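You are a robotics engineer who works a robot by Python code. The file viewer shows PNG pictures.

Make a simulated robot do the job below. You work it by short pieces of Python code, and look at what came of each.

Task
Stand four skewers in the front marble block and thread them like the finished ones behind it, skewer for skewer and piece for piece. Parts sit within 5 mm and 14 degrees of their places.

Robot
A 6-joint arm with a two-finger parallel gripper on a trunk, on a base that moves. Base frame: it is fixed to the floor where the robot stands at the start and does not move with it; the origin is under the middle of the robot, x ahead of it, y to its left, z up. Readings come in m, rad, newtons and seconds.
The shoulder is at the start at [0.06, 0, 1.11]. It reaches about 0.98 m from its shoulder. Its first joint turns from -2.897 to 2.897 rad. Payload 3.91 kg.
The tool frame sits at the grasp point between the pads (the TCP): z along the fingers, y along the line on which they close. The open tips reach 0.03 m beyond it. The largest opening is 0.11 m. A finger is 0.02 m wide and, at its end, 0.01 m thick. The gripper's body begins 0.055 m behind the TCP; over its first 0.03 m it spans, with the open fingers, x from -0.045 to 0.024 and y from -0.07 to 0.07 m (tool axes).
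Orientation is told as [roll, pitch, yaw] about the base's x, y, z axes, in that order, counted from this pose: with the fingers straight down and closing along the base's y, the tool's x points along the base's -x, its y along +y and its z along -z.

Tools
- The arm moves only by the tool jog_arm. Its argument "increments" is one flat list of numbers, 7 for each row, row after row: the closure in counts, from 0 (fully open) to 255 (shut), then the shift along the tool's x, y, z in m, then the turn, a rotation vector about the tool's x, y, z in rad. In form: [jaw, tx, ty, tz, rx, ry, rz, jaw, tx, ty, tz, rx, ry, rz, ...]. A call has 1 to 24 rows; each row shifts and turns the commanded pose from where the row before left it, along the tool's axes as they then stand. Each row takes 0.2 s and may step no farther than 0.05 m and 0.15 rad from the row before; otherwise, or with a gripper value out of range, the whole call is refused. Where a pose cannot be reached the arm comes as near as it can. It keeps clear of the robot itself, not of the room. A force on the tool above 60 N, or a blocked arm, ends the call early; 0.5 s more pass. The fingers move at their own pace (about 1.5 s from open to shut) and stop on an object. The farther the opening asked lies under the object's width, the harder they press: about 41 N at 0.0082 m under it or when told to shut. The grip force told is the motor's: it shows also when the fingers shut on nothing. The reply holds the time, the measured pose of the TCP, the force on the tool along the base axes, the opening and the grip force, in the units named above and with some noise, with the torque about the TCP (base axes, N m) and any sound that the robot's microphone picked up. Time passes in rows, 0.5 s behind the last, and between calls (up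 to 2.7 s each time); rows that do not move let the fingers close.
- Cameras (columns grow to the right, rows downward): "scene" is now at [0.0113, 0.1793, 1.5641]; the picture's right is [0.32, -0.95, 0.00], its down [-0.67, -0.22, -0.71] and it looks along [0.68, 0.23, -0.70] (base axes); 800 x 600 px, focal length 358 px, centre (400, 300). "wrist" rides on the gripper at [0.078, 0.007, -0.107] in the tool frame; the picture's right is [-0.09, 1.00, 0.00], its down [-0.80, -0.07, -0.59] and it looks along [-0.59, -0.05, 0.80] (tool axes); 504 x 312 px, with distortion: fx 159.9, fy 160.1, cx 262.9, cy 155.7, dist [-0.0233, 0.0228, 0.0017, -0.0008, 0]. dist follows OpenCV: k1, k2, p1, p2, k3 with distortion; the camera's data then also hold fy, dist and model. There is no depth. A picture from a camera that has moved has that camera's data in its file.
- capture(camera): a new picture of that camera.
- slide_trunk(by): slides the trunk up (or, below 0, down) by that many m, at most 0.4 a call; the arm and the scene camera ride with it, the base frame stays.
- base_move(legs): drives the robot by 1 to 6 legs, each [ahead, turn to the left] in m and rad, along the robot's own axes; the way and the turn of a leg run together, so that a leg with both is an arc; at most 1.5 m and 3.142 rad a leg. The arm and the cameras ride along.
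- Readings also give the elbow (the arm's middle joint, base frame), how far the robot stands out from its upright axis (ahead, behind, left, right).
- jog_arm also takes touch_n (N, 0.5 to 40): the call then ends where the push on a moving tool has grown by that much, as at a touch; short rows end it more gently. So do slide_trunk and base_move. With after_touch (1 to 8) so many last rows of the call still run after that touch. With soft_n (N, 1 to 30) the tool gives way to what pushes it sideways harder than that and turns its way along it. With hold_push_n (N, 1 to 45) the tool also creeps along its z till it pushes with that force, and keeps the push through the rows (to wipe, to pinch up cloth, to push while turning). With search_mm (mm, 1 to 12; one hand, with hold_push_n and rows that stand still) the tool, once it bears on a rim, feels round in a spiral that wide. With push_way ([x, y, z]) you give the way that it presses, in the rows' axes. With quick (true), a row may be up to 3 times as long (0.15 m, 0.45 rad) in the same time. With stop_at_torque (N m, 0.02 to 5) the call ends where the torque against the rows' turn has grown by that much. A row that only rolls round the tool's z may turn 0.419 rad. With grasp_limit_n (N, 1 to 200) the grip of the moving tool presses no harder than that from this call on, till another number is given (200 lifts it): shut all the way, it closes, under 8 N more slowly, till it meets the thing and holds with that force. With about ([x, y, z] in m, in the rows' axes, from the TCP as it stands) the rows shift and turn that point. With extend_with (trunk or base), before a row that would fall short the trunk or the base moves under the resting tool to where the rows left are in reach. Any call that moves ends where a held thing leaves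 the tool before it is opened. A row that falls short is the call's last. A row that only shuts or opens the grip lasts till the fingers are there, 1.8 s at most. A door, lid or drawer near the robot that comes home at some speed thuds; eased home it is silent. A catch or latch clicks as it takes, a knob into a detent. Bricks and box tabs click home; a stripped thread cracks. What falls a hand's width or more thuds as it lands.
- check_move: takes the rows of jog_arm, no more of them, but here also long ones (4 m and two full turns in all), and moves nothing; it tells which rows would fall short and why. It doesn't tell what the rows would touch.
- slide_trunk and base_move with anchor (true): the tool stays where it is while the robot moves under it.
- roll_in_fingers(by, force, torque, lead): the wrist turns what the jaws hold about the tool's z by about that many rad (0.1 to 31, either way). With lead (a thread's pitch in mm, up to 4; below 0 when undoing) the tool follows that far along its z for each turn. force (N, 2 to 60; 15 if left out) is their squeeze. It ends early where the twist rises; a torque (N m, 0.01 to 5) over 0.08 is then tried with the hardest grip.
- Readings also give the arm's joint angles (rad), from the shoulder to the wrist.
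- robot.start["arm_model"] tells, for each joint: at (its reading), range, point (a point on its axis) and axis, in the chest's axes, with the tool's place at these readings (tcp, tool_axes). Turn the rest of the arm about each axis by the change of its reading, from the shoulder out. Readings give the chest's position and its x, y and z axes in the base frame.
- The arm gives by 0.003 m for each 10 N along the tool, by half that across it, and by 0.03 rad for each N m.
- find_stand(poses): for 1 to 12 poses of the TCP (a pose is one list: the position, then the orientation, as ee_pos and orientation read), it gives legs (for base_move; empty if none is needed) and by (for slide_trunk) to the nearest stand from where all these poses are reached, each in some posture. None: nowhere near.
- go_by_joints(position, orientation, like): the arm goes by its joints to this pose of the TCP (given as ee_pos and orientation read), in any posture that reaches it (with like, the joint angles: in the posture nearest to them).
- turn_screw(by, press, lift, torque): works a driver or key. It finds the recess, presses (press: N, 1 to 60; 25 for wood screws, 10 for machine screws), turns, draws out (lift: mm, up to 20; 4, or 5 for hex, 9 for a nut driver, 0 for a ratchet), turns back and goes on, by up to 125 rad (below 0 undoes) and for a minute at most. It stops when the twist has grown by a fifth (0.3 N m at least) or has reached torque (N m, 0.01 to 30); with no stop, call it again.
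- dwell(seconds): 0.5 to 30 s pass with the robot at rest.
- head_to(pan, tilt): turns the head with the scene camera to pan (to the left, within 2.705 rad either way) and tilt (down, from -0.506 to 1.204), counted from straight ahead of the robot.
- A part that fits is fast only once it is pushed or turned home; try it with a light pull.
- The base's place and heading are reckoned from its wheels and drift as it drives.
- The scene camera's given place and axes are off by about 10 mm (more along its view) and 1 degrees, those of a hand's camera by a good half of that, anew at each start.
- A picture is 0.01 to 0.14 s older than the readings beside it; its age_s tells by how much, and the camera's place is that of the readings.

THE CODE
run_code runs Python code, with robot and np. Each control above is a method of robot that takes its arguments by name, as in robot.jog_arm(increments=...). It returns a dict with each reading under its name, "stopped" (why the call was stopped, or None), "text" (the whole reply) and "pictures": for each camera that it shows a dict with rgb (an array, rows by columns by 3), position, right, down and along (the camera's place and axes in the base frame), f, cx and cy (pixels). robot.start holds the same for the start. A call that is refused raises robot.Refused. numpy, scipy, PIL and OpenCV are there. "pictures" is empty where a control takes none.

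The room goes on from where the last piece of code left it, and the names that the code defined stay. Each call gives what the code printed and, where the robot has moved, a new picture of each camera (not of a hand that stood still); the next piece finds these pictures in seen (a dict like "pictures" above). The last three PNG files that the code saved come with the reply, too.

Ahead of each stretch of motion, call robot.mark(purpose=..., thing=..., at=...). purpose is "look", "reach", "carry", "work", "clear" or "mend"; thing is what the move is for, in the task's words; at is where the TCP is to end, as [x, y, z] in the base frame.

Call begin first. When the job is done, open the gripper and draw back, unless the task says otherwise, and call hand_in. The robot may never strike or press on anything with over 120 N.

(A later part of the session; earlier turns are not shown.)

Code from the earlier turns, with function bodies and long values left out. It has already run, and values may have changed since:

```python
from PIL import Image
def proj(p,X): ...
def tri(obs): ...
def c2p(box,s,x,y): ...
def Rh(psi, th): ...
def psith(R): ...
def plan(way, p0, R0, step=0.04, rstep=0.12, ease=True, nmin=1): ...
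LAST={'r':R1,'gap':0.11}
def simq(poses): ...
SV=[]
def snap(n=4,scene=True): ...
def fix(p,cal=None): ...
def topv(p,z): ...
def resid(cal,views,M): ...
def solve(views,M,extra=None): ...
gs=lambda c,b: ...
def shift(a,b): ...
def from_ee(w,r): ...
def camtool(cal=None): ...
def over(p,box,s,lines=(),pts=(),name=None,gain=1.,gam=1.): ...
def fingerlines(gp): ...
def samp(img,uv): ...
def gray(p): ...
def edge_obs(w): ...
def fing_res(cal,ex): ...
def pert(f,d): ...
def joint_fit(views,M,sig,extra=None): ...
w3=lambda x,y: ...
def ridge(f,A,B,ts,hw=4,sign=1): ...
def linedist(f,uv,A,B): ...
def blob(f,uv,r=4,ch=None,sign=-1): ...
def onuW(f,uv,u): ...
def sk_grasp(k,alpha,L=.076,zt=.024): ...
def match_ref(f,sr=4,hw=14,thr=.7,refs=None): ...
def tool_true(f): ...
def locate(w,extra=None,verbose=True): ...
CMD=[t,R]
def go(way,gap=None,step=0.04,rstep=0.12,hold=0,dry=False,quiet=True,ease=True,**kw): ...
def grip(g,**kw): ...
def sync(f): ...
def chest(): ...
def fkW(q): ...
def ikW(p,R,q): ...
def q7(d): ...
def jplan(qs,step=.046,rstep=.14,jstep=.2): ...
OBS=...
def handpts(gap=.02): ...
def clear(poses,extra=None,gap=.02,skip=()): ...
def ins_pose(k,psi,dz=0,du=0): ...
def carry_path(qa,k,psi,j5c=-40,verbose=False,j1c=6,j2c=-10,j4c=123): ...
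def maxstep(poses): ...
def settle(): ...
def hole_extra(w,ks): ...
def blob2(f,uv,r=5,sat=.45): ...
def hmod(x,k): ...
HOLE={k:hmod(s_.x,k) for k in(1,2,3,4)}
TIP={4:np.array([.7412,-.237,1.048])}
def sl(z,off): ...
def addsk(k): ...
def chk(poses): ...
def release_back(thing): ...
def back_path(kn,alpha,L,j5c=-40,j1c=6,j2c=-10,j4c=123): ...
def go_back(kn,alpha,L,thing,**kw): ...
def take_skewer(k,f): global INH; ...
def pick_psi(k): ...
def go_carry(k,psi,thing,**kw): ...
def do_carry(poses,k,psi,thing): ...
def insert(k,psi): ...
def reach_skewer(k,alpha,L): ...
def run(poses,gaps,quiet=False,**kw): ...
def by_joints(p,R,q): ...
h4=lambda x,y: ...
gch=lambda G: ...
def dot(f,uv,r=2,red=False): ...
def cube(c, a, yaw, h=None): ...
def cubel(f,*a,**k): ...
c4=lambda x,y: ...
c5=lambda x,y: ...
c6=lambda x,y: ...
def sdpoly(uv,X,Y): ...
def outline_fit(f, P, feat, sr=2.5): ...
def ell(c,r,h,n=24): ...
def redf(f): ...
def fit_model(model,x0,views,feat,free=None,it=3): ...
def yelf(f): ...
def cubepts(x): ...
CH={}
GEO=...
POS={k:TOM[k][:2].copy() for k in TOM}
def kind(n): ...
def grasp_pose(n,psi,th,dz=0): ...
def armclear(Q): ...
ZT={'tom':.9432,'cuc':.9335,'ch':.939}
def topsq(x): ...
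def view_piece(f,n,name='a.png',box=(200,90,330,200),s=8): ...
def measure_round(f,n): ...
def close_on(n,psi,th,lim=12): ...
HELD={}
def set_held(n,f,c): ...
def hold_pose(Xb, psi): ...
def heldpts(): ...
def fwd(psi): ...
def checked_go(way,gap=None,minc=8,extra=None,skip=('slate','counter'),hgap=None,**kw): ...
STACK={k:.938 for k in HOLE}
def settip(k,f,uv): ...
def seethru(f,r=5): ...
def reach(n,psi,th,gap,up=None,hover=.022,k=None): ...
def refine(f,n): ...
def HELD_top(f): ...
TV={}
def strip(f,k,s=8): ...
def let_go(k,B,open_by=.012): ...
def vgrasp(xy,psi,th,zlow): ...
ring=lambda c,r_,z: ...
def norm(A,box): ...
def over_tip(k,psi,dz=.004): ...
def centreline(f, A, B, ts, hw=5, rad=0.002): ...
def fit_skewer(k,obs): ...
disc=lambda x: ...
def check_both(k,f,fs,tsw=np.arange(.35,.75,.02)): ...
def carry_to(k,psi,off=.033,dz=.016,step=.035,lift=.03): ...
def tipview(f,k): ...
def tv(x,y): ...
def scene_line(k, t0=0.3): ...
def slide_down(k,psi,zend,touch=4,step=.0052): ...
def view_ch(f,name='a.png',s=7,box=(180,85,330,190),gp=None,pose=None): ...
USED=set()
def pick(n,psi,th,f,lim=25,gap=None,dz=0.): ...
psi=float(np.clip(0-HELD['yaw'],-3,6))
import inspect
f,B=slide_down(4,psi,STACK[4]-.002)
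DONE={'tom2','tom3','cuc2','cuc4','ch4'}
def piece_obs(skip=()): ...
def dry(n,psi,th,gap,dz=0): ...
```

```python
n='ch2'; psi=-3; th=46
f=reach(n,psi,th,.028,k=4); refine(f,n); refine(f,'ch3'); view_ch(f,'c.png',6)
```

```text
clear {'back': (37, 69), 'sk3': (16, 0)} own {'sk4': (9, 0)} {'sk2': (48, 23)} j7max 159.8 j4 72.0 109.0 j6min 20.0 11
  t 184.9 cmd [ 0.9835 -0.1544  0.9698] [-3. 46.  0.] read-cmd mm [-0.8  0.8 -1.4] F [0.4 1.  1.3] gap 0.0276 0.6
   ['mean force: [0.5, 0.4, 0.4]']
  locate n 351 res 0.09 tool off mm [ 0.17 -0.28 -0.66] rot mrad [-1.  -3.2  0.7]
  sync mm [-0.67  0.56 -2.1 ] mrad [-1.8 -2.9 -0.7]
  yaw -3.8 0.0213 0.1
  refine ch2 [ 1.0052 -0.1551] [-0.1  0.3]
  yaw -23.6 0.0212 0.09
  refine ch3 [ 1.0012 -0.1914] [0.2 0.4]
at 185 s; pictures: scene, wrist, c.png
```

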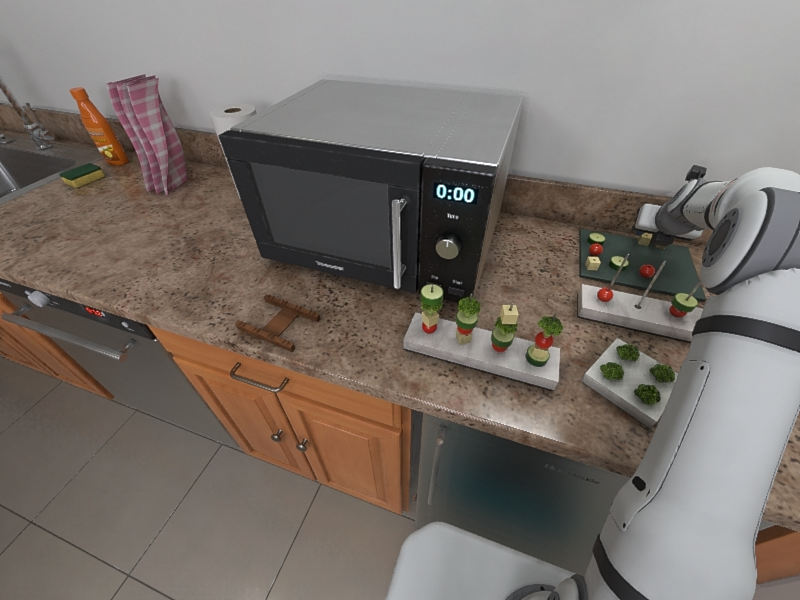

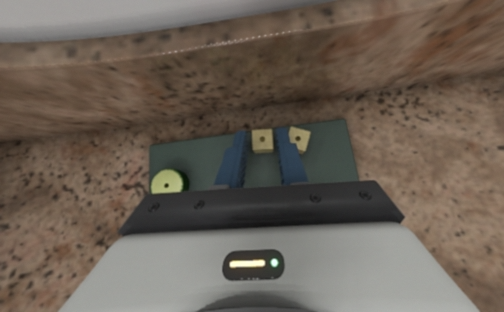

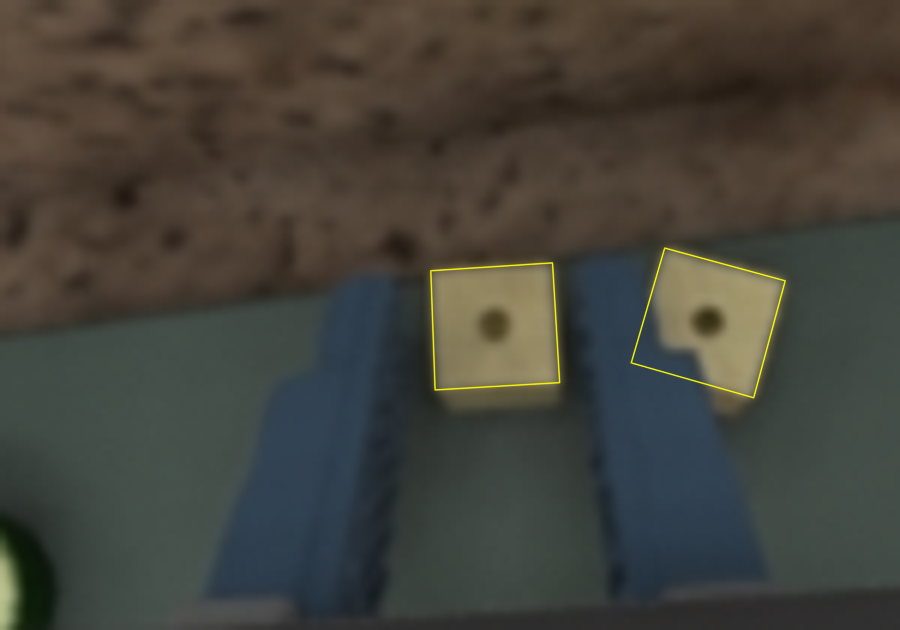

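```python
def pick2(n,psi,th,f,side,lim=25,dz=0.):
    R=Rh(psi,th); left=np.array([-np.sin(np.deg2rad(psi)),np.cos(np.deg2rad(psi)),0])*side
    pg=grasp_pose(n,psi,th,dz)+left
    r=go([(pg+[-.001,0,.016],psi,th),(pg,psi,th)],step=.007,touch_n=3,ease=False); w=snap(3,False); f=locate(w); sync(f); refine(f,n)
    assert not r['stopped']
    pg=grasp_pose(n,psi,th,dz)
    run([(pg+left,R),(pg+left*.5,R),(pg,R),(pg,R)],[0.0]*4,True,grasp_limit_n=lim)
    w=snap(); f=locate(w); sync(f); c=refine(f,n); set_held(n,f,c); HELD['c']=HELD['c']
    if kind(n)=='ch': HELD['yaw']=(CH[n][3]*1000-psith(CMD[1])[0]+45)%90-45; print('  yaw in hand',HELD['yaw'].round(1)); view_ch(f,'c.png',6); USED.add(n)
    return f
f=pick2(n,psi,th,f,.0023,dz=.002); refine(f,'ch3')
```

```text
STOP stopped in row 2: the force on the tool changed by as much as was aske
  t 186.0 cmd [ 0.9822 -0.1539  0.9675] [-3.1 46.   0.3] read-cmd mm [0. 0. 0.] F [0.2 0.1 1.5] gap 0.0276 0.1
  locate n 342 res 0.09 tool off mm [2.01 0.5  0.13] rot mrad [ 2.4 -3.1 -0.1]
  sync mm [2.01 0.5  0.13] mrad [ 2.4 -3.1 -0.1]
  yaw -3.3 0.0212 0.05
  refine ch2 [ 1.0052 -0.1551] [0.1 0. ]
Traceback (most recent call last):
  File "code92", line 11, in <module>
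    f=pick2(n,psi,th,f,.0023,dz=.002); refine(f,'ch3')
  File "code92", line 5, in pick2
    assert not r['stopped']
           ^^^^^^^^^^^^^^^^
AssertionError
at 186 s; pictures: scene, wrist
```

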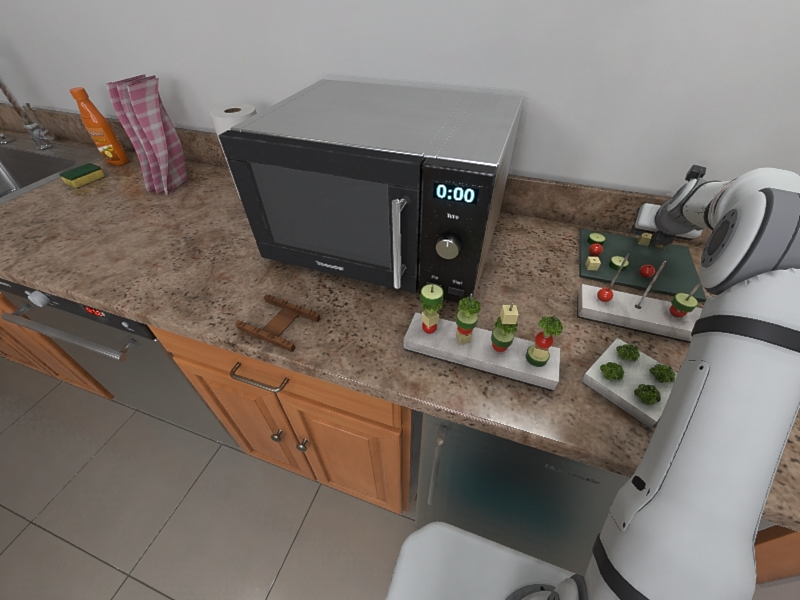

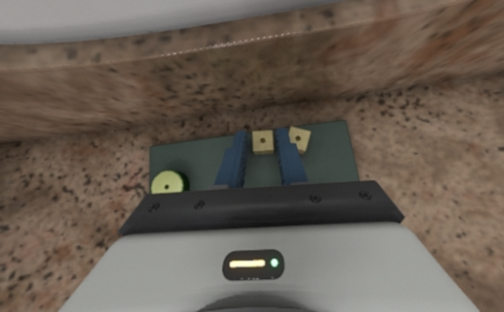

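```python
w=snap(); f=locate(w); refine(f,'ch3'); refine(f,'ch2')
t,R=tool_true(f); print(t,psith(R),CMD[0],grasp_pose(n,psi,th,.002))
gap=LAST['gap']
pts=[t+R@[x,s*(gap/2+d),.03] for s in(1,-1) for d in (0,.01) for x in(-.01,.01)]
print(np.array(pts).round(4)); print(topsq(CH['ch3'])[::8].round(4))
Image.fromarray(over(f,(225,110,325,180),12,[],[proj(f,p)[0] for p in pts])).save('a.png')
```

```text
locate n 342 res 0.09 tool off mm [2.   0.48 0.14] rot mrad [ 2.4 -3.2 -0.1]
  yaw -23.2 0.0212 0.09
  refine ch3 [ 1.0028 -0.1912] [1.6 0.2]
  yaw -3.7 0.0212 0.07
  refine ch2 [ 1.0052 -0.1551] [-0. -0.]
[ 0.9842 -0.1534  0.9677] [-3.0663 46.1974  0.131 ] [ 0.9843 -0.1534  0.9677] [ 0.9874 -0.1541  0.9498]
[[ 0.9982 -0.1683  0.9397]
 [ 1.012  -0.169   0.9541]
 [ 0.9977 -0.1783  0.9397]
 [ 1.0115 -0.179   0.9542]
 [ 0.9997 -0.1403  0.9396]
 [ 1.0135 -0.141   0.9541]
 [ 1.0002 -0.1303  0.9396]
 [ 1.0141 -0.131   0.9541]]
[[ 1.0167 -0.1856  0.939 ]]
at 186 s; pictures: a.png
```

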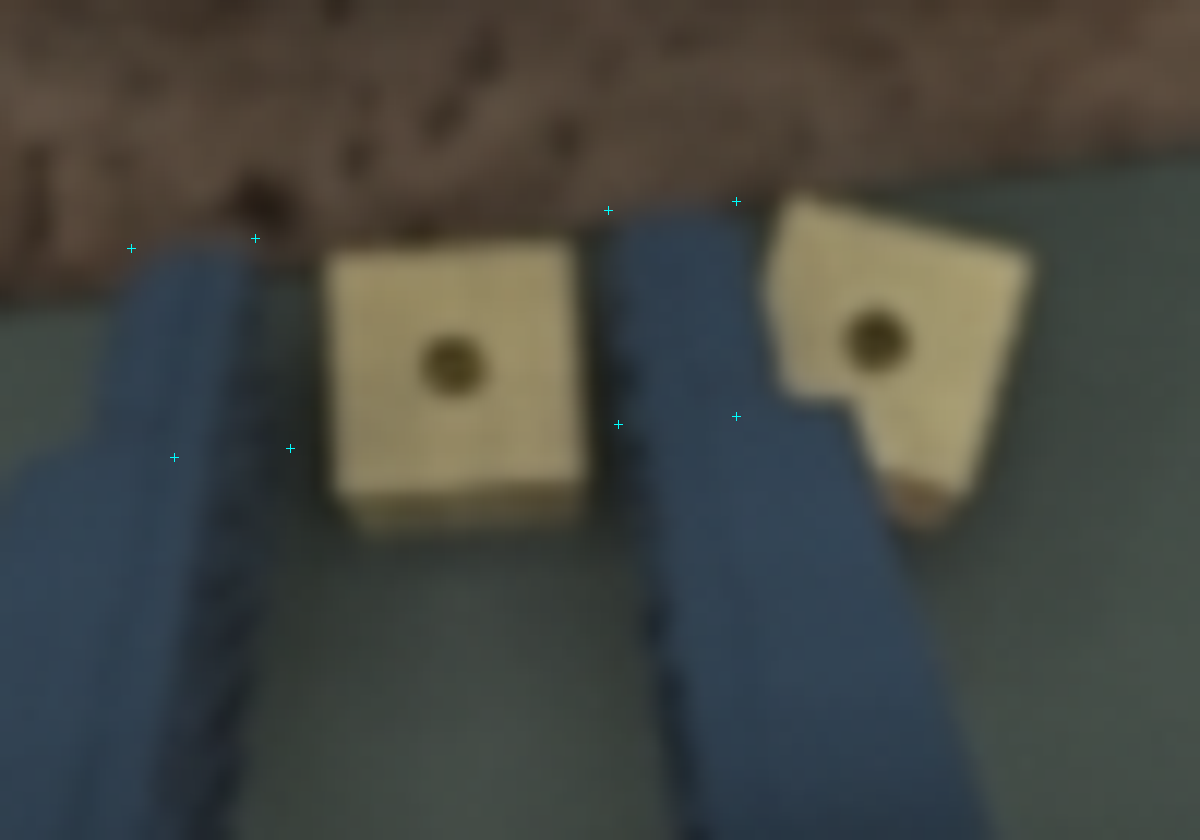

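```python
R=Rh(psi,th); left=np.array([-np.sin(np.deg2rad(psi)),np.cos(np.deg2rad(psi)),0])*.0035
pg=grasp_pose(n,psi,th,.002)
p0=CMD[0].copy()
poses=[(np.r_[p0[0],pg[1]+left[1]+.0002,p0[2]+.0012],R)]*2+[(np.r_[p0[0]+(pg[0]-p0[0])*s,pg[1]+left[1],p0[2]+(pg[2]-p0[2])*s],R) for s in(.25,.5,.75,1)]
r=run(poses,[LAST['gap']]*len(poses),True,touch_n=4); w=snap(3,False); f=locate(w); sync(f); refine(f,n); refine(f,'ch3'); print(CMD[0],pg)
```

```text
t 187.6 cmd [ 0.9874 -0.1506  0.9498] [-3. 46.  0.] read-cmd mm [-0.8  0.4 -1.1] F [0.2 0.6 0.1] gap 0.0276 0.1
  locate n 274 res 0.1 tool off mm [ 0.65 -0.17  0.18] rot mrad [ 0.8 -2.1 -0.6]
  sync mm [-0.12  0.18 -0.95] mrad [-0.9 -2.5 -0.5]
  yaw -4.6 0.021 0.1
  refine ch2 [ 1.0053 -0.1537] [0.  1.4]
  yaw -23.9 0.021 0.1
  refine ch3 [ 1.0027 -0.1917] [-0.1 -0.5]
[ 0.9873 -0.1505  0.9488] [ 0.9874 -0.1541  0.9498]
at 188 s; pictures: scene, wrist
```

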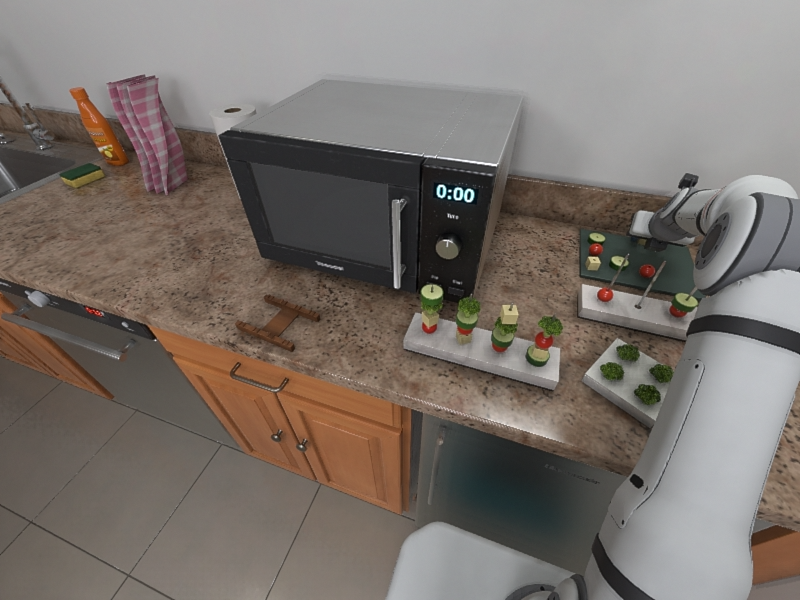

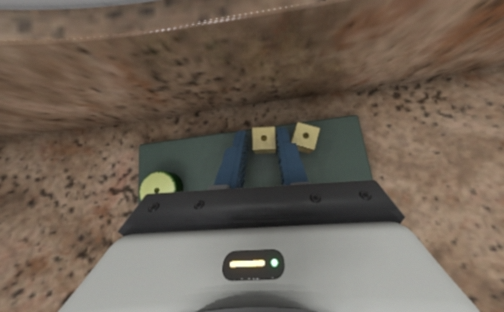

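```python
pg=grasp_pose(n,psi,th,.0015); p0=CMD[0].copy()
run([(p0,R),((p0+pg)/2,R),(pg,R),(pg,R)],[0.0]*4,True,grasp_limit_n=22)
w=snap(); f=locate(w); sync(f); c=refine(f,n); set_held(n,f,c)
HELD['yaw']=(CH[n][3]*1000-psith(CMD[1])[0]+45)%90-45; print('  yaw in hand',HELD['yaw'].round(1)); view_ch(f,'c.png',6); USED.add(n); DONE.add(n); refine(f,'ch3')
```

```text
t 188.5 cmd [ 0.9875 -0.1528  0.9493] [-3. 46.  0.] read-cmd mm [-1.  -0.2  0.8] F [0.4 0.7 0.6] gap 0.0198 19.4
  locate n 303 res 0.11 tool off mm [ 1.18  0.21 -0.44] rot mrad [-0.5 -1.6 -0.6]
  sync mm [ 0.14 -0.03  0.36] mrad [-0.5 -2.8 -1.2]
  yaw -3.3 0.0209 0.12
  refine ch2 [ 1.0055 -0.1537] [0.3 0. ]
  held [-0.0028 -0.0001  0.0276] 46.2
  yaw in hand -0.2
  yaw -23.9 0.0211 0.1
  refine ch3 [ 1.0026 -0.1916] [-0.  0.]
at 189 s; pictures: scene, wrist, c.png
```

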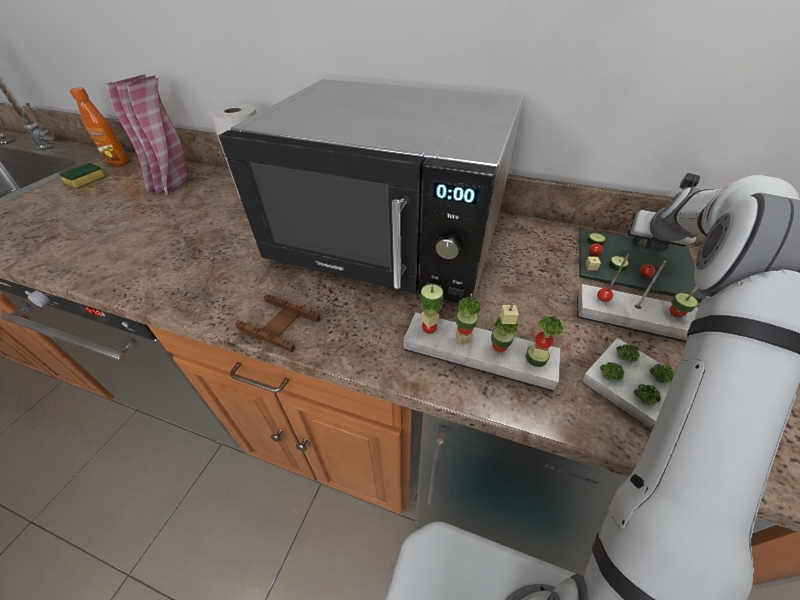

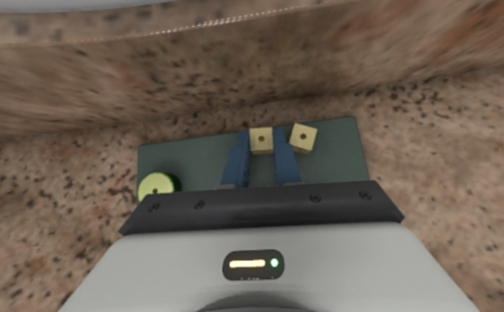

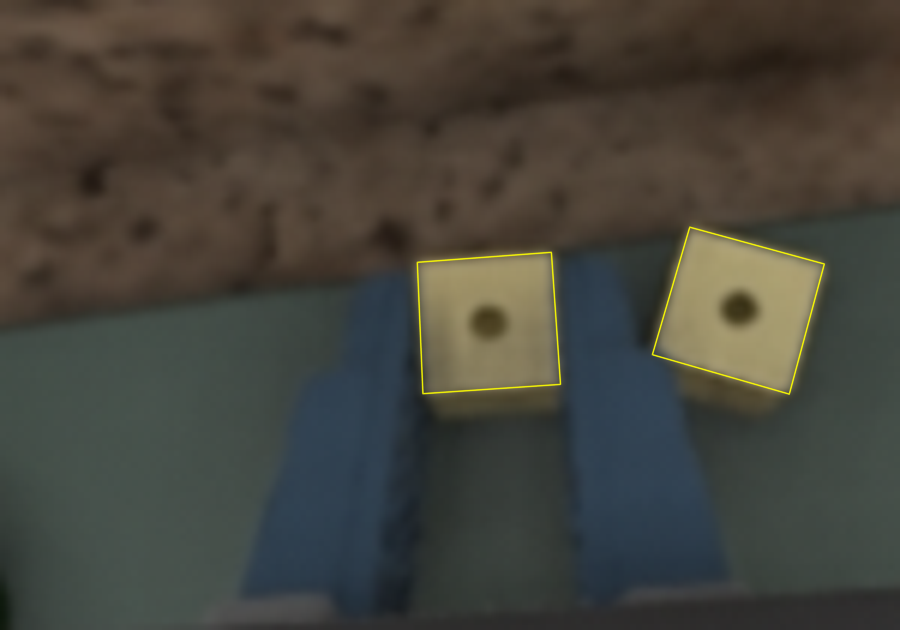

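```python
psi=30
f=carry_to(2,psi,off=.022); print(scene_line(2))
```

```text
clear {'back': (33, 0), 'sk3': (50, 40), 'sk2': (16, 40), 'sk1': (33, 40), 'backwall': (48, 0)} {'sk3': (44, 0), 'sk2': (39, 0)} j7max 161.7 j4 70.0 106.0 j6min 18.0
  t 191.4 cmd [ 0.7478 -0.1094  1.0966] [30.  46.2  0. ] read-cmd mm [0.9 0.  3.7] F [-0.3  0.1 -0.3] gap 0.0198 19.9
   ['mean force: [-0.34, -0.33, -0.5]']
  locate n 1340 res 0.05 tool off mm [-0.48 -2.14 -1.55] rot mrad [-0.8 -0.8  1. ]
  sync mm [ 0.39 -2.13  2.11] mrad [ 0.5  7.7 -2.2]
  hole-tip mm [19.2  8.9 18. ]
(np.float64(0.99), array([0.39, 0.92]), 42)
at 191 s; pictures: scene, wrist, a.png
```

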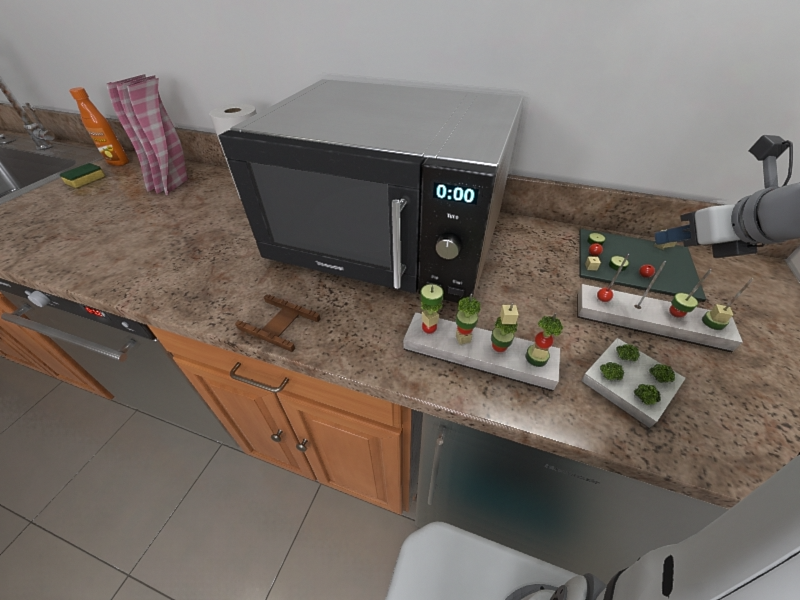

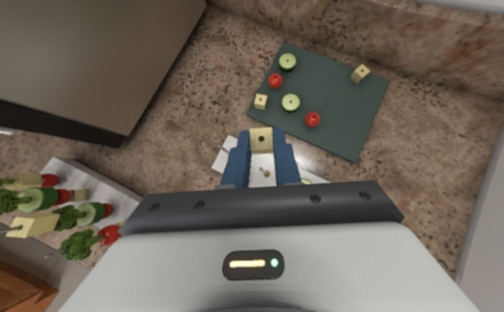

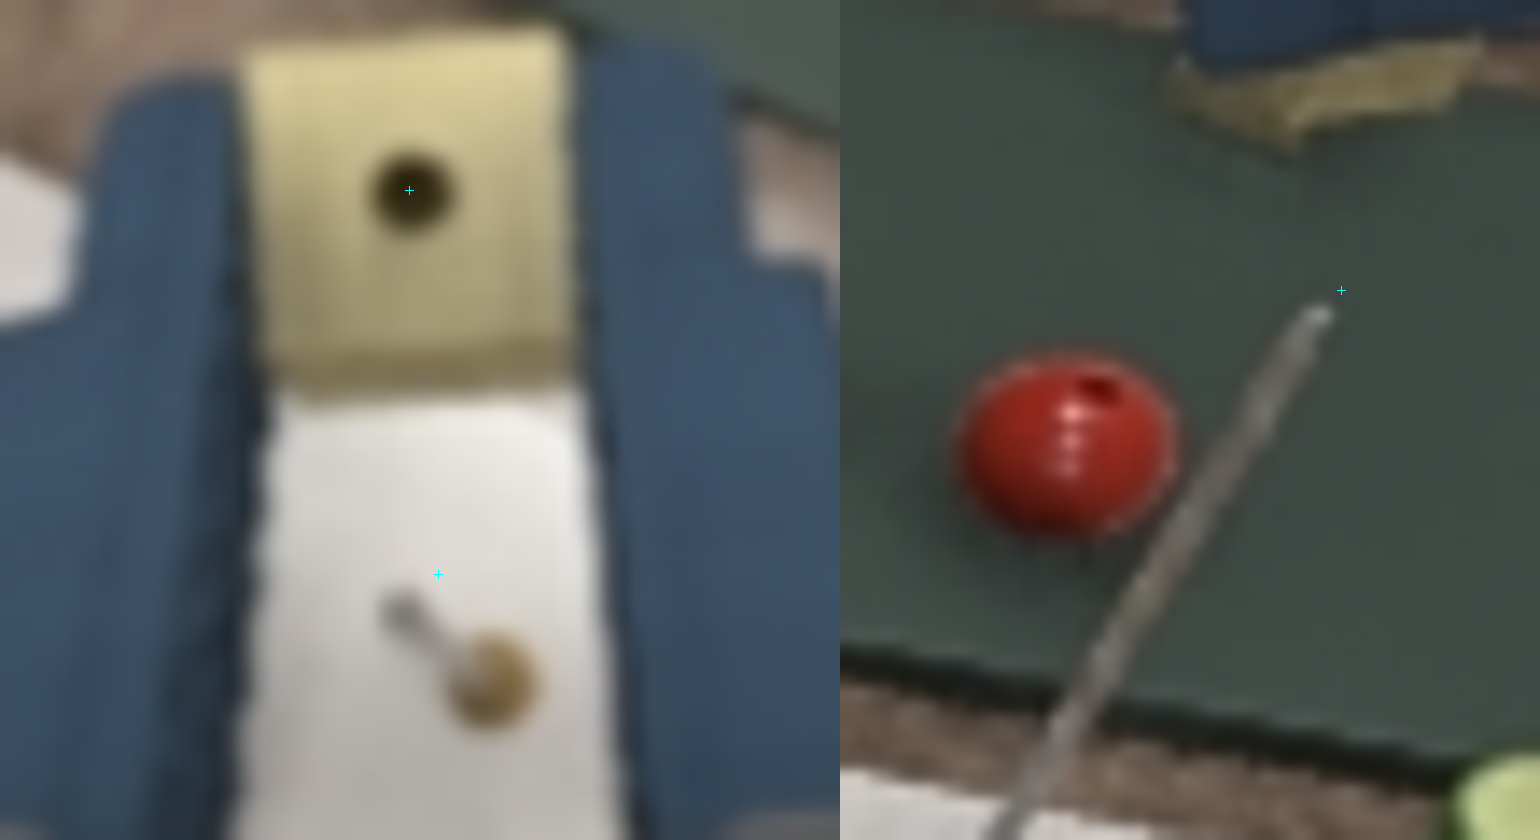

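```python
settip(2,f,tv(399,607)); print(scene_line(2))
T,n_,e,pts=fit_skewer(2,[(TV['fs'],np.arange(.3,.9,.02))]); 
fs=TV['fs']; ut=c2p(TV['sbox'],14,1322-840,308); X,er=tri([(f,tv(399,607)),(fs,ut)]); print(X,er)
```

```text
tip 2 [ 0.7405 -0.1097  1.048 ] change [-3.8  1.7 -0.5] lean [-0.2  2.8]
(np.float64(0.81), array([0.39, 0.92]), 42)
[ 0.7406 -0.1094  1.0478] [array([-0.1, -0.2]), array([0.2, 0.1])]
at 191 s; pictures: none, as the robot has not moved
```

```python
TIP[2]=np.array([.7406,-.1093,1.048])
f=over_tip(2,psi); print(scene_line(2))
```

```text
t 192.3 cmd [ 0.7251 -0.1183  1.0841] [30.  46.2  0. ] read-cmd mm [-0.8  2.3  1.5] F [-0.6  0.6  0.1] gap 0.0198 19.9
   ['mean force: [-0.04, -0.02, 0.13]']
  locate n 1386 res 0.05 tool off mm [ 0.39 -1.6  -0.93] rot mrad [ 1.2  0.7 -1.3]
  sync mm [-0.37  0.71  0.6 ] mrad [ 2.7 -1.2  5.8]
  hole-tip mm [-0.4  0.9  4.6]
(np.float64(0.34), array([0.39, 0.92]), 42)
at 192 s; pictures: scene, wrist, a.png
```

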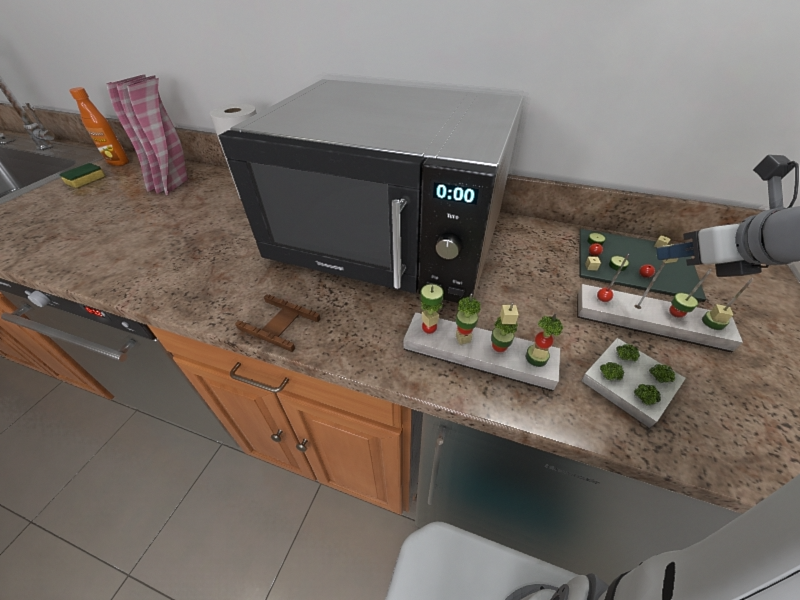

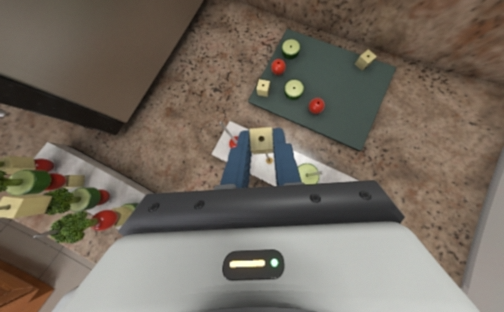

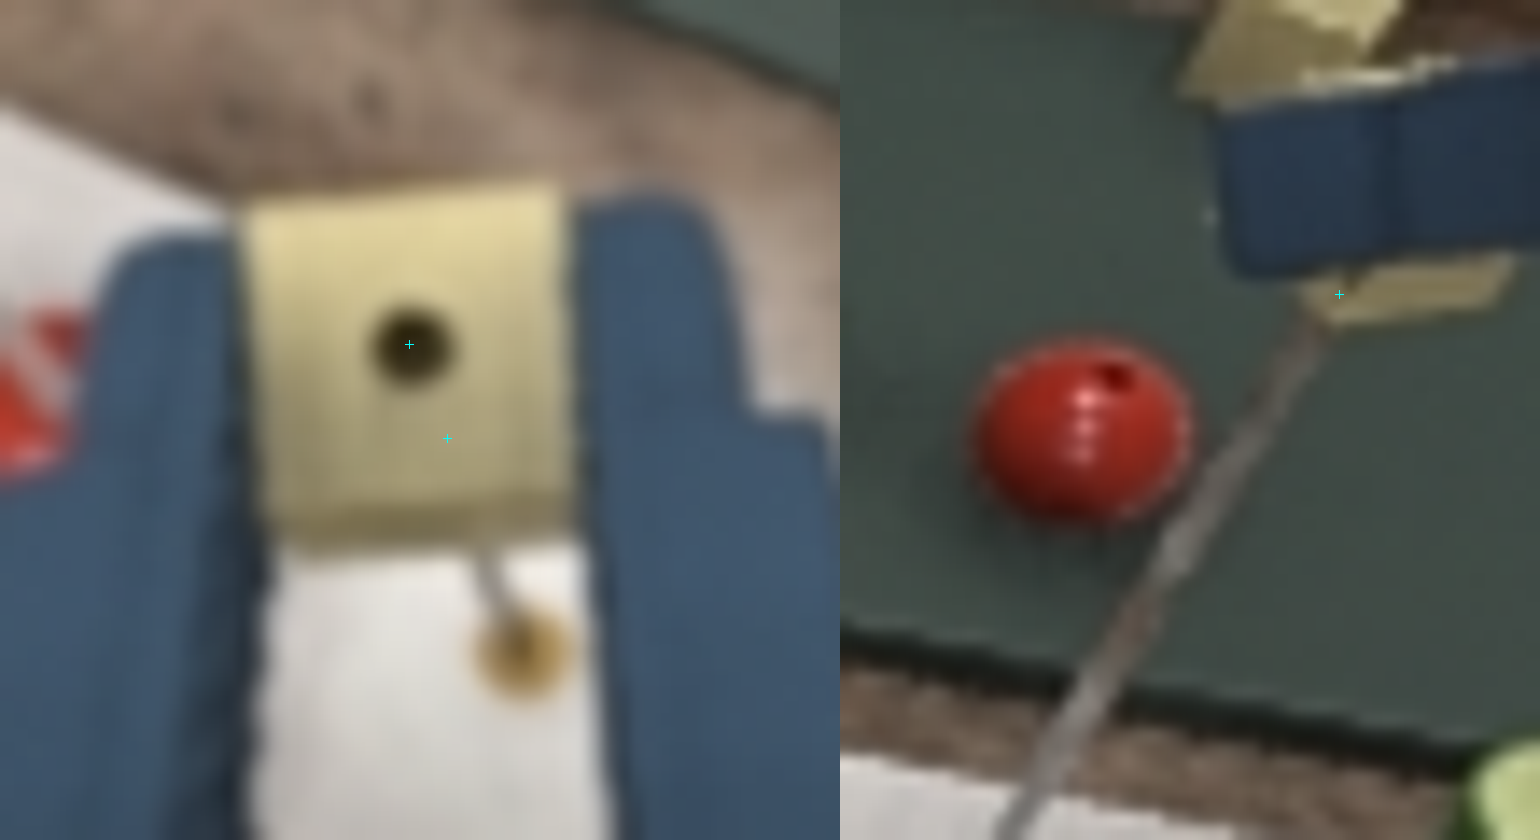

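```python
TIP[2]=TIP[2]+[-.0002,.0004,0]
f,B=slide_down(2,psi,STACK[2]-.002)
```

```text
clear {'sk4': (31, 11), 'holder': (45, 19), 'fl1': (42, 19), 'sk3': (2, 15), 'sk1': (29, 2)} j7 92.7
  STOP stopped in row 24: the force on the tool changed by as much as was ask
  t 198.0 cmd [ 0.7253 -0.1202  0.971 ] [29.9 46.2 -0.1] read-cmd mm [0. 0. 0.] F [-0.2 -0.6  1.1] gap 0.0198 20.6
  locate n 366 res 0.08 tool off mm [ 0.54 -1.55 -1.28] rot mrad [ 0.8 -0.9 -0.5]
  sync mm [ 0.54 -1.55 -1.28] mrad [ 0.8 -0.9 -0.5]
  piece bottom [ 0.7414 -0.1126  0.9377] vs stack 0.938
at 198 s; pictures: scene, wrist, a.png
```

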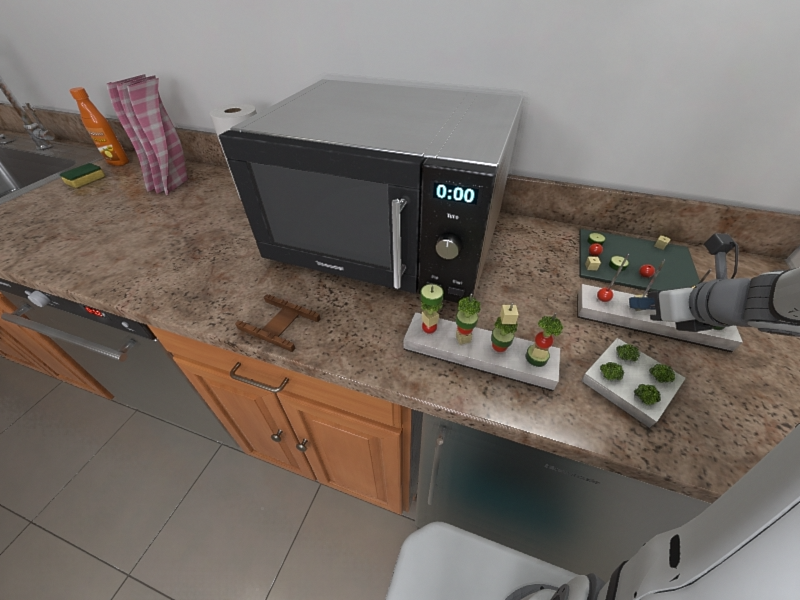

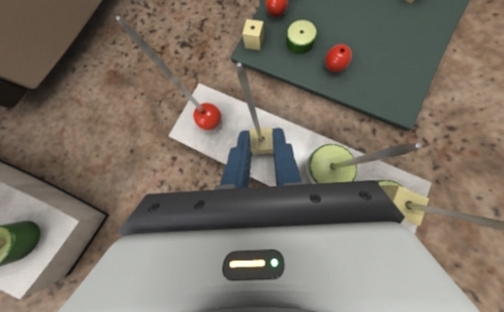

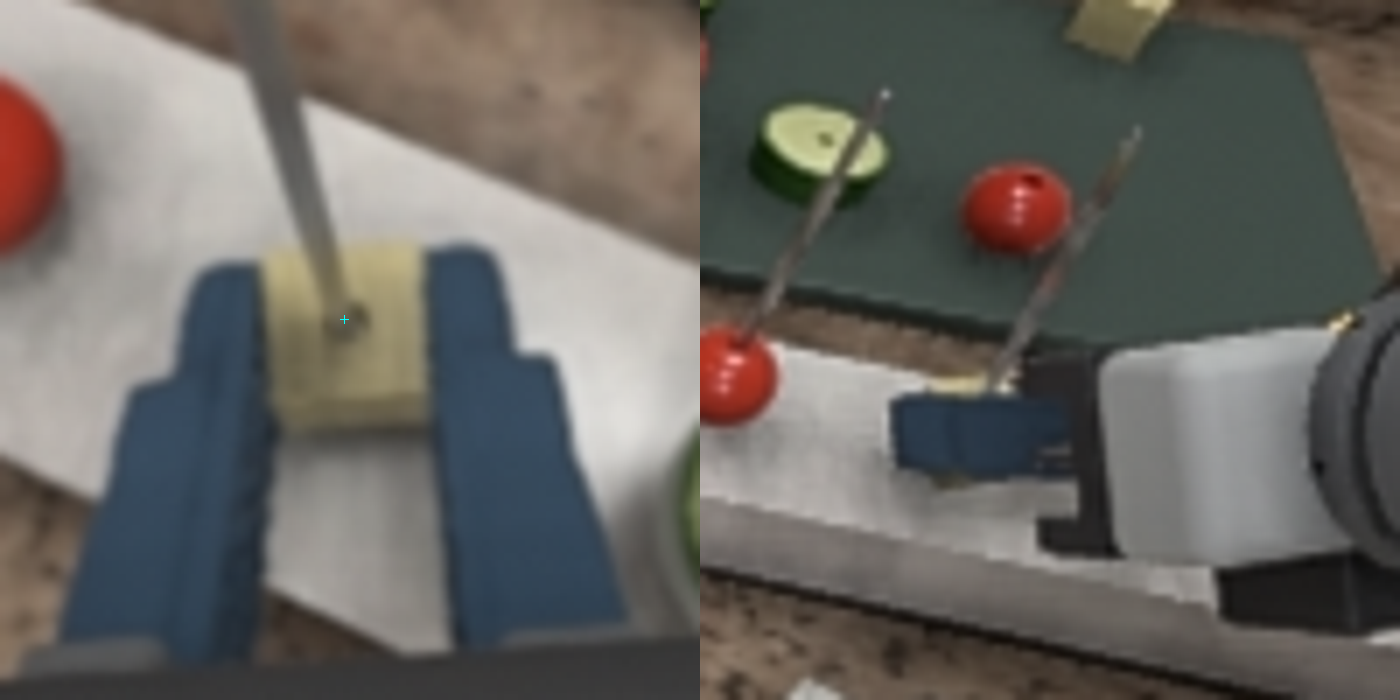

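```python
let_go(2,B); print(STACK)
for th in (0,5,10,14):
    dry('ch1',17,th,.03)
for th in (0,5,10,14):
  for ps in (45,50):
    R=Rh(ps,th); pg=np.r_[HOLE[1][:2],.973]-R@GEO['ch']['g']
    fine=plan([(pg+[0,0,.12],ps,th),(pg,ps,th)],*CMD,.01,.05,False); Q=simq(fine); print(th,ps,Q[-1].round(1),Q[:,2].min().round(),Q[:,2].max().round(),Q[:,4].min().round(),armclear([q7(Q[-1][:6])]),clear([(pg,R)],gap=.03,skip=('slate','counter','blk')))
w=snap(); f=locate(w); fs=fix(SV[-1])
for k in (1,2,3,4):
    try:
        T,n_,e,pts=fit_skewer(k,[(fs,np.arange(.45,.88,.02)),(f,np.arange(.45,.88,.02))]); print(k,T,n_,e,((T-TIP[k])*1000).round(1))
    except Exception as ex: print(k,ex)
```

```text
t 198.7 cmd [ 0.7258 -0.1217  0.9698] [29.9 46.3 -0.1] read-cmd mm [-0.4  1.6  1.1] F [ 0.3 -0.3 -1. ] gap 0.0331 0.0
   ['mean force: [0.1, -0.26, 0.48]']
{1: 0.962, 2: 0.96, 3: 0.978, 4: np.float64(0.9771323701043301)}
ch1 17 0 {'slate': 8, 'tom1': 22, 'cuc3': 13} [  1.   44.5  62.2   0.   73.2 162.4   0.    1. ] {}
ch1 17 5 {'slate': 7, 'tom1': 21, 'cuc3': 13} [  1.5  41.3  68.3   1.7  65.7 161.2   0.    1. ] {}
ch1 17 10 {'slate': 6, 'tom1': 21, 'cuc3': 13} [  2.1  38.4  73.9   3.8  58.3 159.6   0.    1. ] {}
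ch1 17 14 {'slate': 6, 'tom1': 21, 'cuc3': 12} [  2.6  36.3  78.2   5.7  52.5 157.9   0.    1. ] {}
0 45 [  2.5  23.6  90.9   0.   65.5 132.9   0.    1. ] 77.0 117.0 37.0 {} {'sk2': (14, 0), 'sk1': (5, 0)}
0 50 [  2.5  23.5  91.    0.   65.5 127.9   0.    1. ] 77.0 117.0 37.0 {} {'sk2': (15, 0), 'sk1': (5, 0)}
5 45 [  4.1  21.8  93.8   4.3  61.2 129.4   0.    1. ] 80.0 117.0 37.0 {} {'sk2': (7, 0), 'sk1': (5, 0)}
5 50 [  4.2  21.9  93.6   4.6  61.6 124.2   0.    1. ] 80.0 117.0 37.0 {} {'sk2': (10, 0), 'sk1': (5, 0)}
10 45 [  5.7  20.1  96.7   9.2  57.1 125.1   0.    1. ] 83.0 117.0 37.0 {} {'sk3': (48, 0), 'sk2': (2, 0), 'sk1': (4, 0)}
10 50 [  6.   20.5  96.2   9.7  58.  119.7   0.    1. ] 83.0 117.0 37.0 {} {'sk2': (3, 0), 'sk1': (4, 0)}
14 45 [  7.1  19.   99.   13.6  54.1 121.1   0.    1. ] 86.0 118.0 37.0 {} {'sk3': (42, 0), 'sk2': (-2, 0), 'sk1': (5, 0)}
14 50 [  7.4  19.5  98.2  14.3  55.4 115.6   0.    1. ] 85.0 117.0 37.0 {} {'sk3': (46, 0), 'sk2': (-1, 0), 'sk1': (5, 0)}
  locate n 374 res 0.08 tool off mm [ 0.5  -1.59 -1.35] rot mrad [ 1.  -0.9 -0.3]
1 [ 0.737 -0.051  1.048] [22, 16] 0.2782124559364376 [-2.4 -2.9 -0.5]
2 [ 0.7406 -0.1059  1.048 ] [21, 20] 0.7578610354849071 [0.2 3.  0. ]
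3 [ 0.7405 -0.1755  1.048 ] [22, 22] 0.214143879191048 [-1.6  0.4 -0.5]
4 [ 0.7454 -0.2397  1.048 ] [15, 13] 0.8746991453142912 [ 3.9 -6.5  0. ]
at 199 s; pictures: scene, wrist
```

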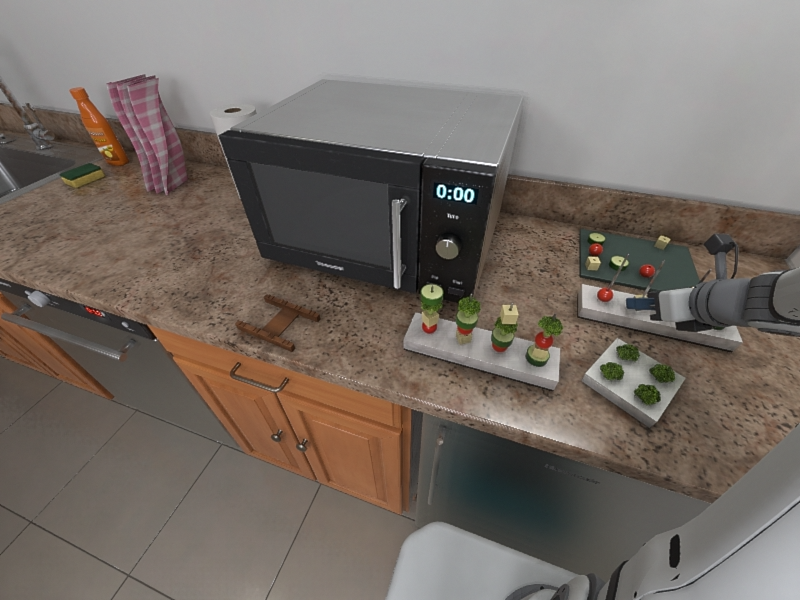

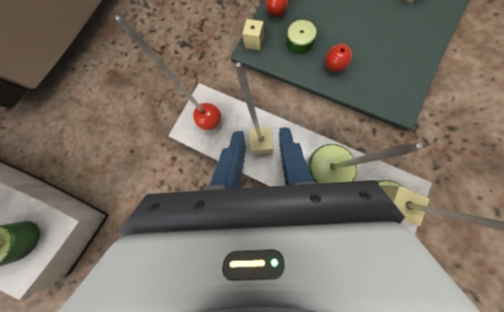

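```python
TIP[1]=np.array([.737,-.051,1.048]); TIP[3]=np.array([.7405,-.1755,1.048]); TIP[2]=np.array([.7406,-.107,1.048]); TIP[4]=np.array([.745,-.2395,1.048])
src=inspect.getsource(reach).replace("assert chk(poses).startswith('every'),chk(poses)","assert min([v[0] for v in own.values()]+[99])>=4,own\n    assert chk(poses).startswith('every'),chk(poses)")
import linecache
def redef(src,name):
    fn='<%s>'%name; linecache.cache[fn]=(len(src),None,src.splitlines(True),fn); exec(compile(src,fn,'exec'),globals())
redef(src,'reach2')
n='ch1'; psi=17; th=3
f=reach(n,psi,th,.032,k=2); refine(f,n); view_ch(f,'c.png',6)
```

```text
clear {'sk4': (30, 0), 'fl1': (49, 0), 'sk3': (1, 0), 'sk1': (20, 26)} own {'sk2': (6, 14)} {} j7max 161.8 j4 65.0 119.0 j6min 37.0 11
  t 201.4 cmd [ 0.8619 -0.0368  0.9767] [17.  3. -0.] read-cmd mm [-0.8  2.6 -0.8] F [0.5 0.2 0.7] gap 0.0317 0.1
   ['mean force: [-0.13, 0.17, -0.41]']
  locate n 389 res 0.09 tool off mm [ 1.29  0.06 -0.99] rot mrad [ 0.6 -2.4 -0.6]
  sync mm [ 0.49  2.68 -1.78] mrad [-5.9  1.2 -2.4]
  yaw 12.7 0.0212 0.1
  refine ch1 [ 0.8661 -0.0369] [ 0.3 -0.1]
at 201 s; pictures: scene, wrist, c.png
```

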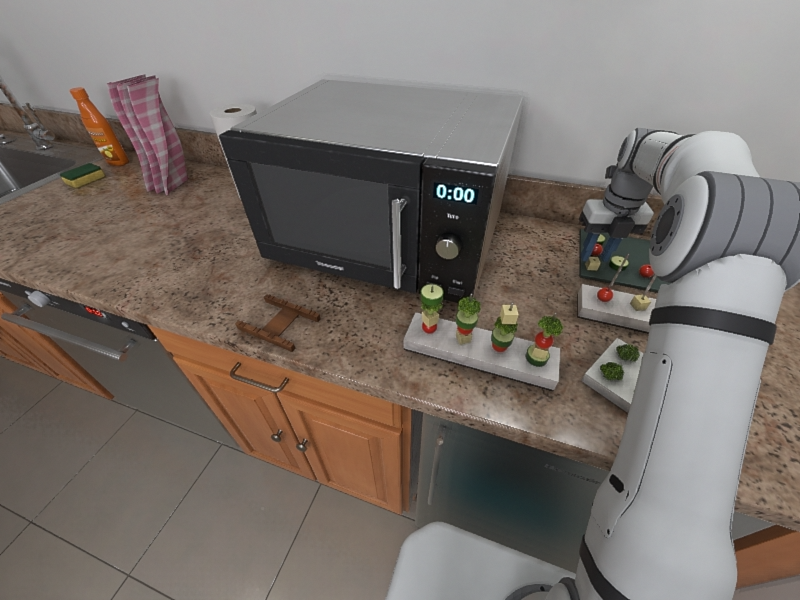

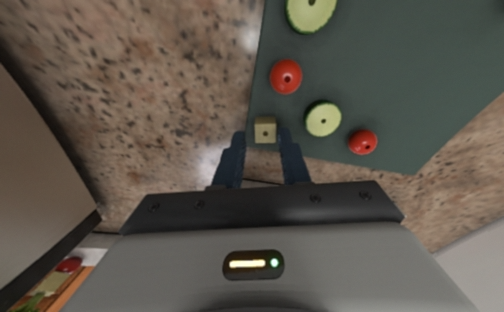

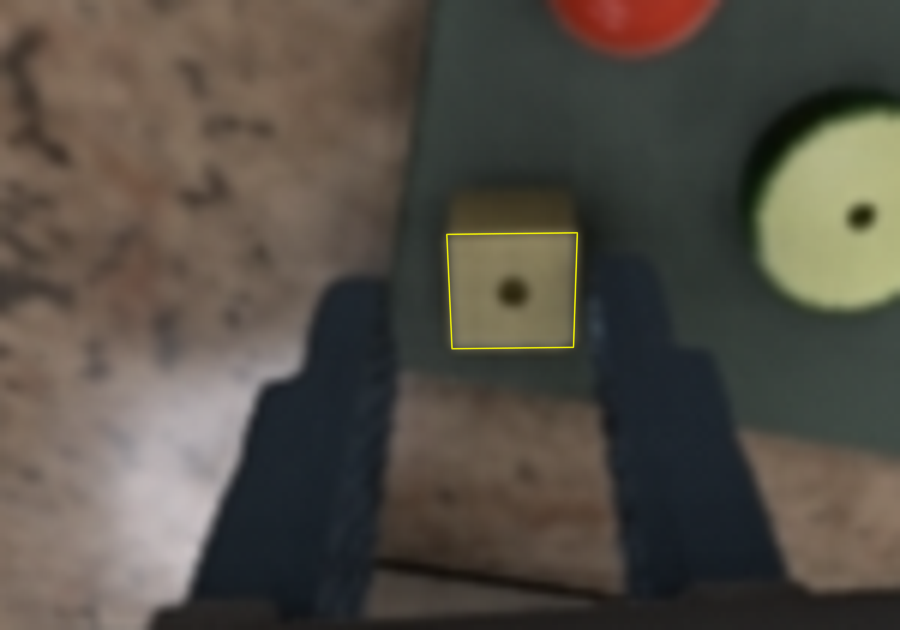

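```python
psi=13.5
f=pick(n,psi,th,f,lim=22,dz=.0015); DONE.add(n)
```

```text
yaw 12.9 0.0212 0.08
  refine ch1 [ 0.8661 -0.037 ] [ 0. -0.]
  t 202.8 cmd [ 0.8662 -0.0369  0.9562] [13.5  3.   0. ] read-cmd mm [-1.  -2.1  1.9] F [ 0.4 -0.3  0. ] gap 0.0317 0.1
  locate n 310 res 0.11 tool off mm [ 2.03  1.04 -1.15] rot mrad [-0.1 -2.7 -0.3]
  sync mm [ 0.98 -1.1   0.77] mrad [ 4.8 -5.6 -0.2]
  yaw 12.9 0.0212 0.1
  refine ch1 [ 0.8662 -0.0372] [ 0.1 -0.2]
  t 203.6 cmd [ 0.8663 -0.0372  0.9562] [13.5  3.   0. ] read-cmd mm [-1.6  0.6  1.3] F [-0.4 -0.2  0.6] gap 0.0201 15.0
  locate n 313 res 0.09 tool off mm [ 1.84 -0.58 -1.24] rot mrad [ 0.1 -3.6  0.7]
  sync mm [0.21 0.03 0.03] mrad [-3.3  1.7 -0.7]
  yaw 13.3 0.0209 0.15
  refine ch1 [ 0.8662 -0.0374] [ 0.  -0.2]
  held [-0.0018  0.0001  0.0277] 2.9
  yaw in hand -0.2
at 204 s; pictures: scene, wrist, c.png
```

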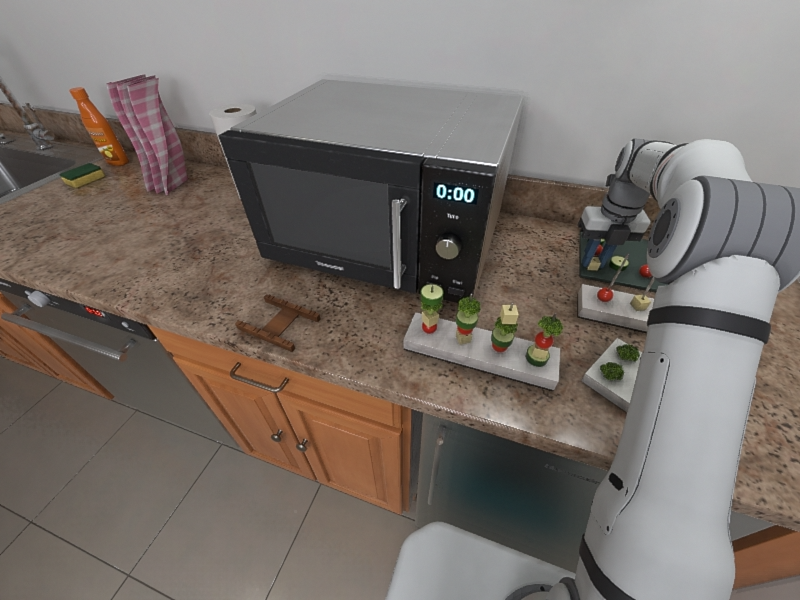

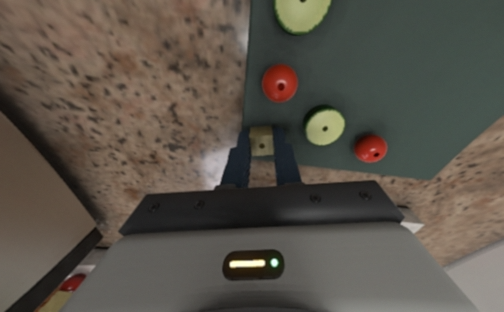

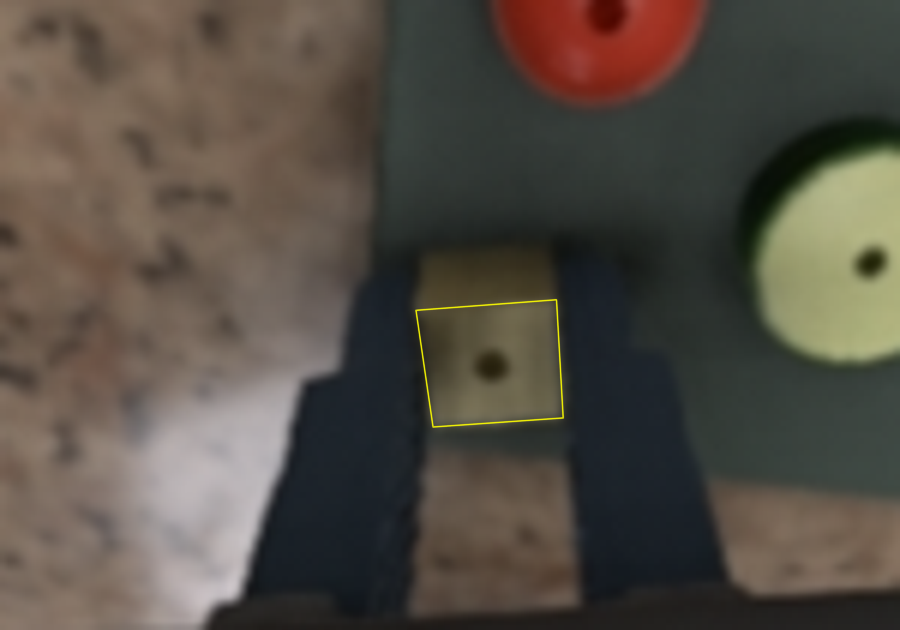

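```python
psi=49
f=carry_to(1,psi,off=0,dz=.03); print(scene_line(1,.45))
```

```text
clear {'sk1': (27, 28)} {} j7max 165.5 j4 59.0 80.0 j6min 70.0
  t 206.0 cmd [ 0.7372 -0.0507  1.1168] [49.   2.9  0. ] read-cmd mm [-1.4 -1.5  0.8] F [0.7 0.1 0.3] gap 0.02 19.6
   ['mean force: [-0.25, -0.44, -0.27]']
  locate n 898 res 0.07 tool off mm [1.61 1.08 0.32] rot mrad [-0.5 -0.6  0. ]
  sync mm [ 0.17 -0.46  1.16] mrad [1.6 4.1 9. ]
  hole-tip mm [ 0.  -0.4 31.2]
(np.float64(-0.1), array([0.31, 0.95]), 32)
at 206 s; pictures: scene, wrist, a.png
```

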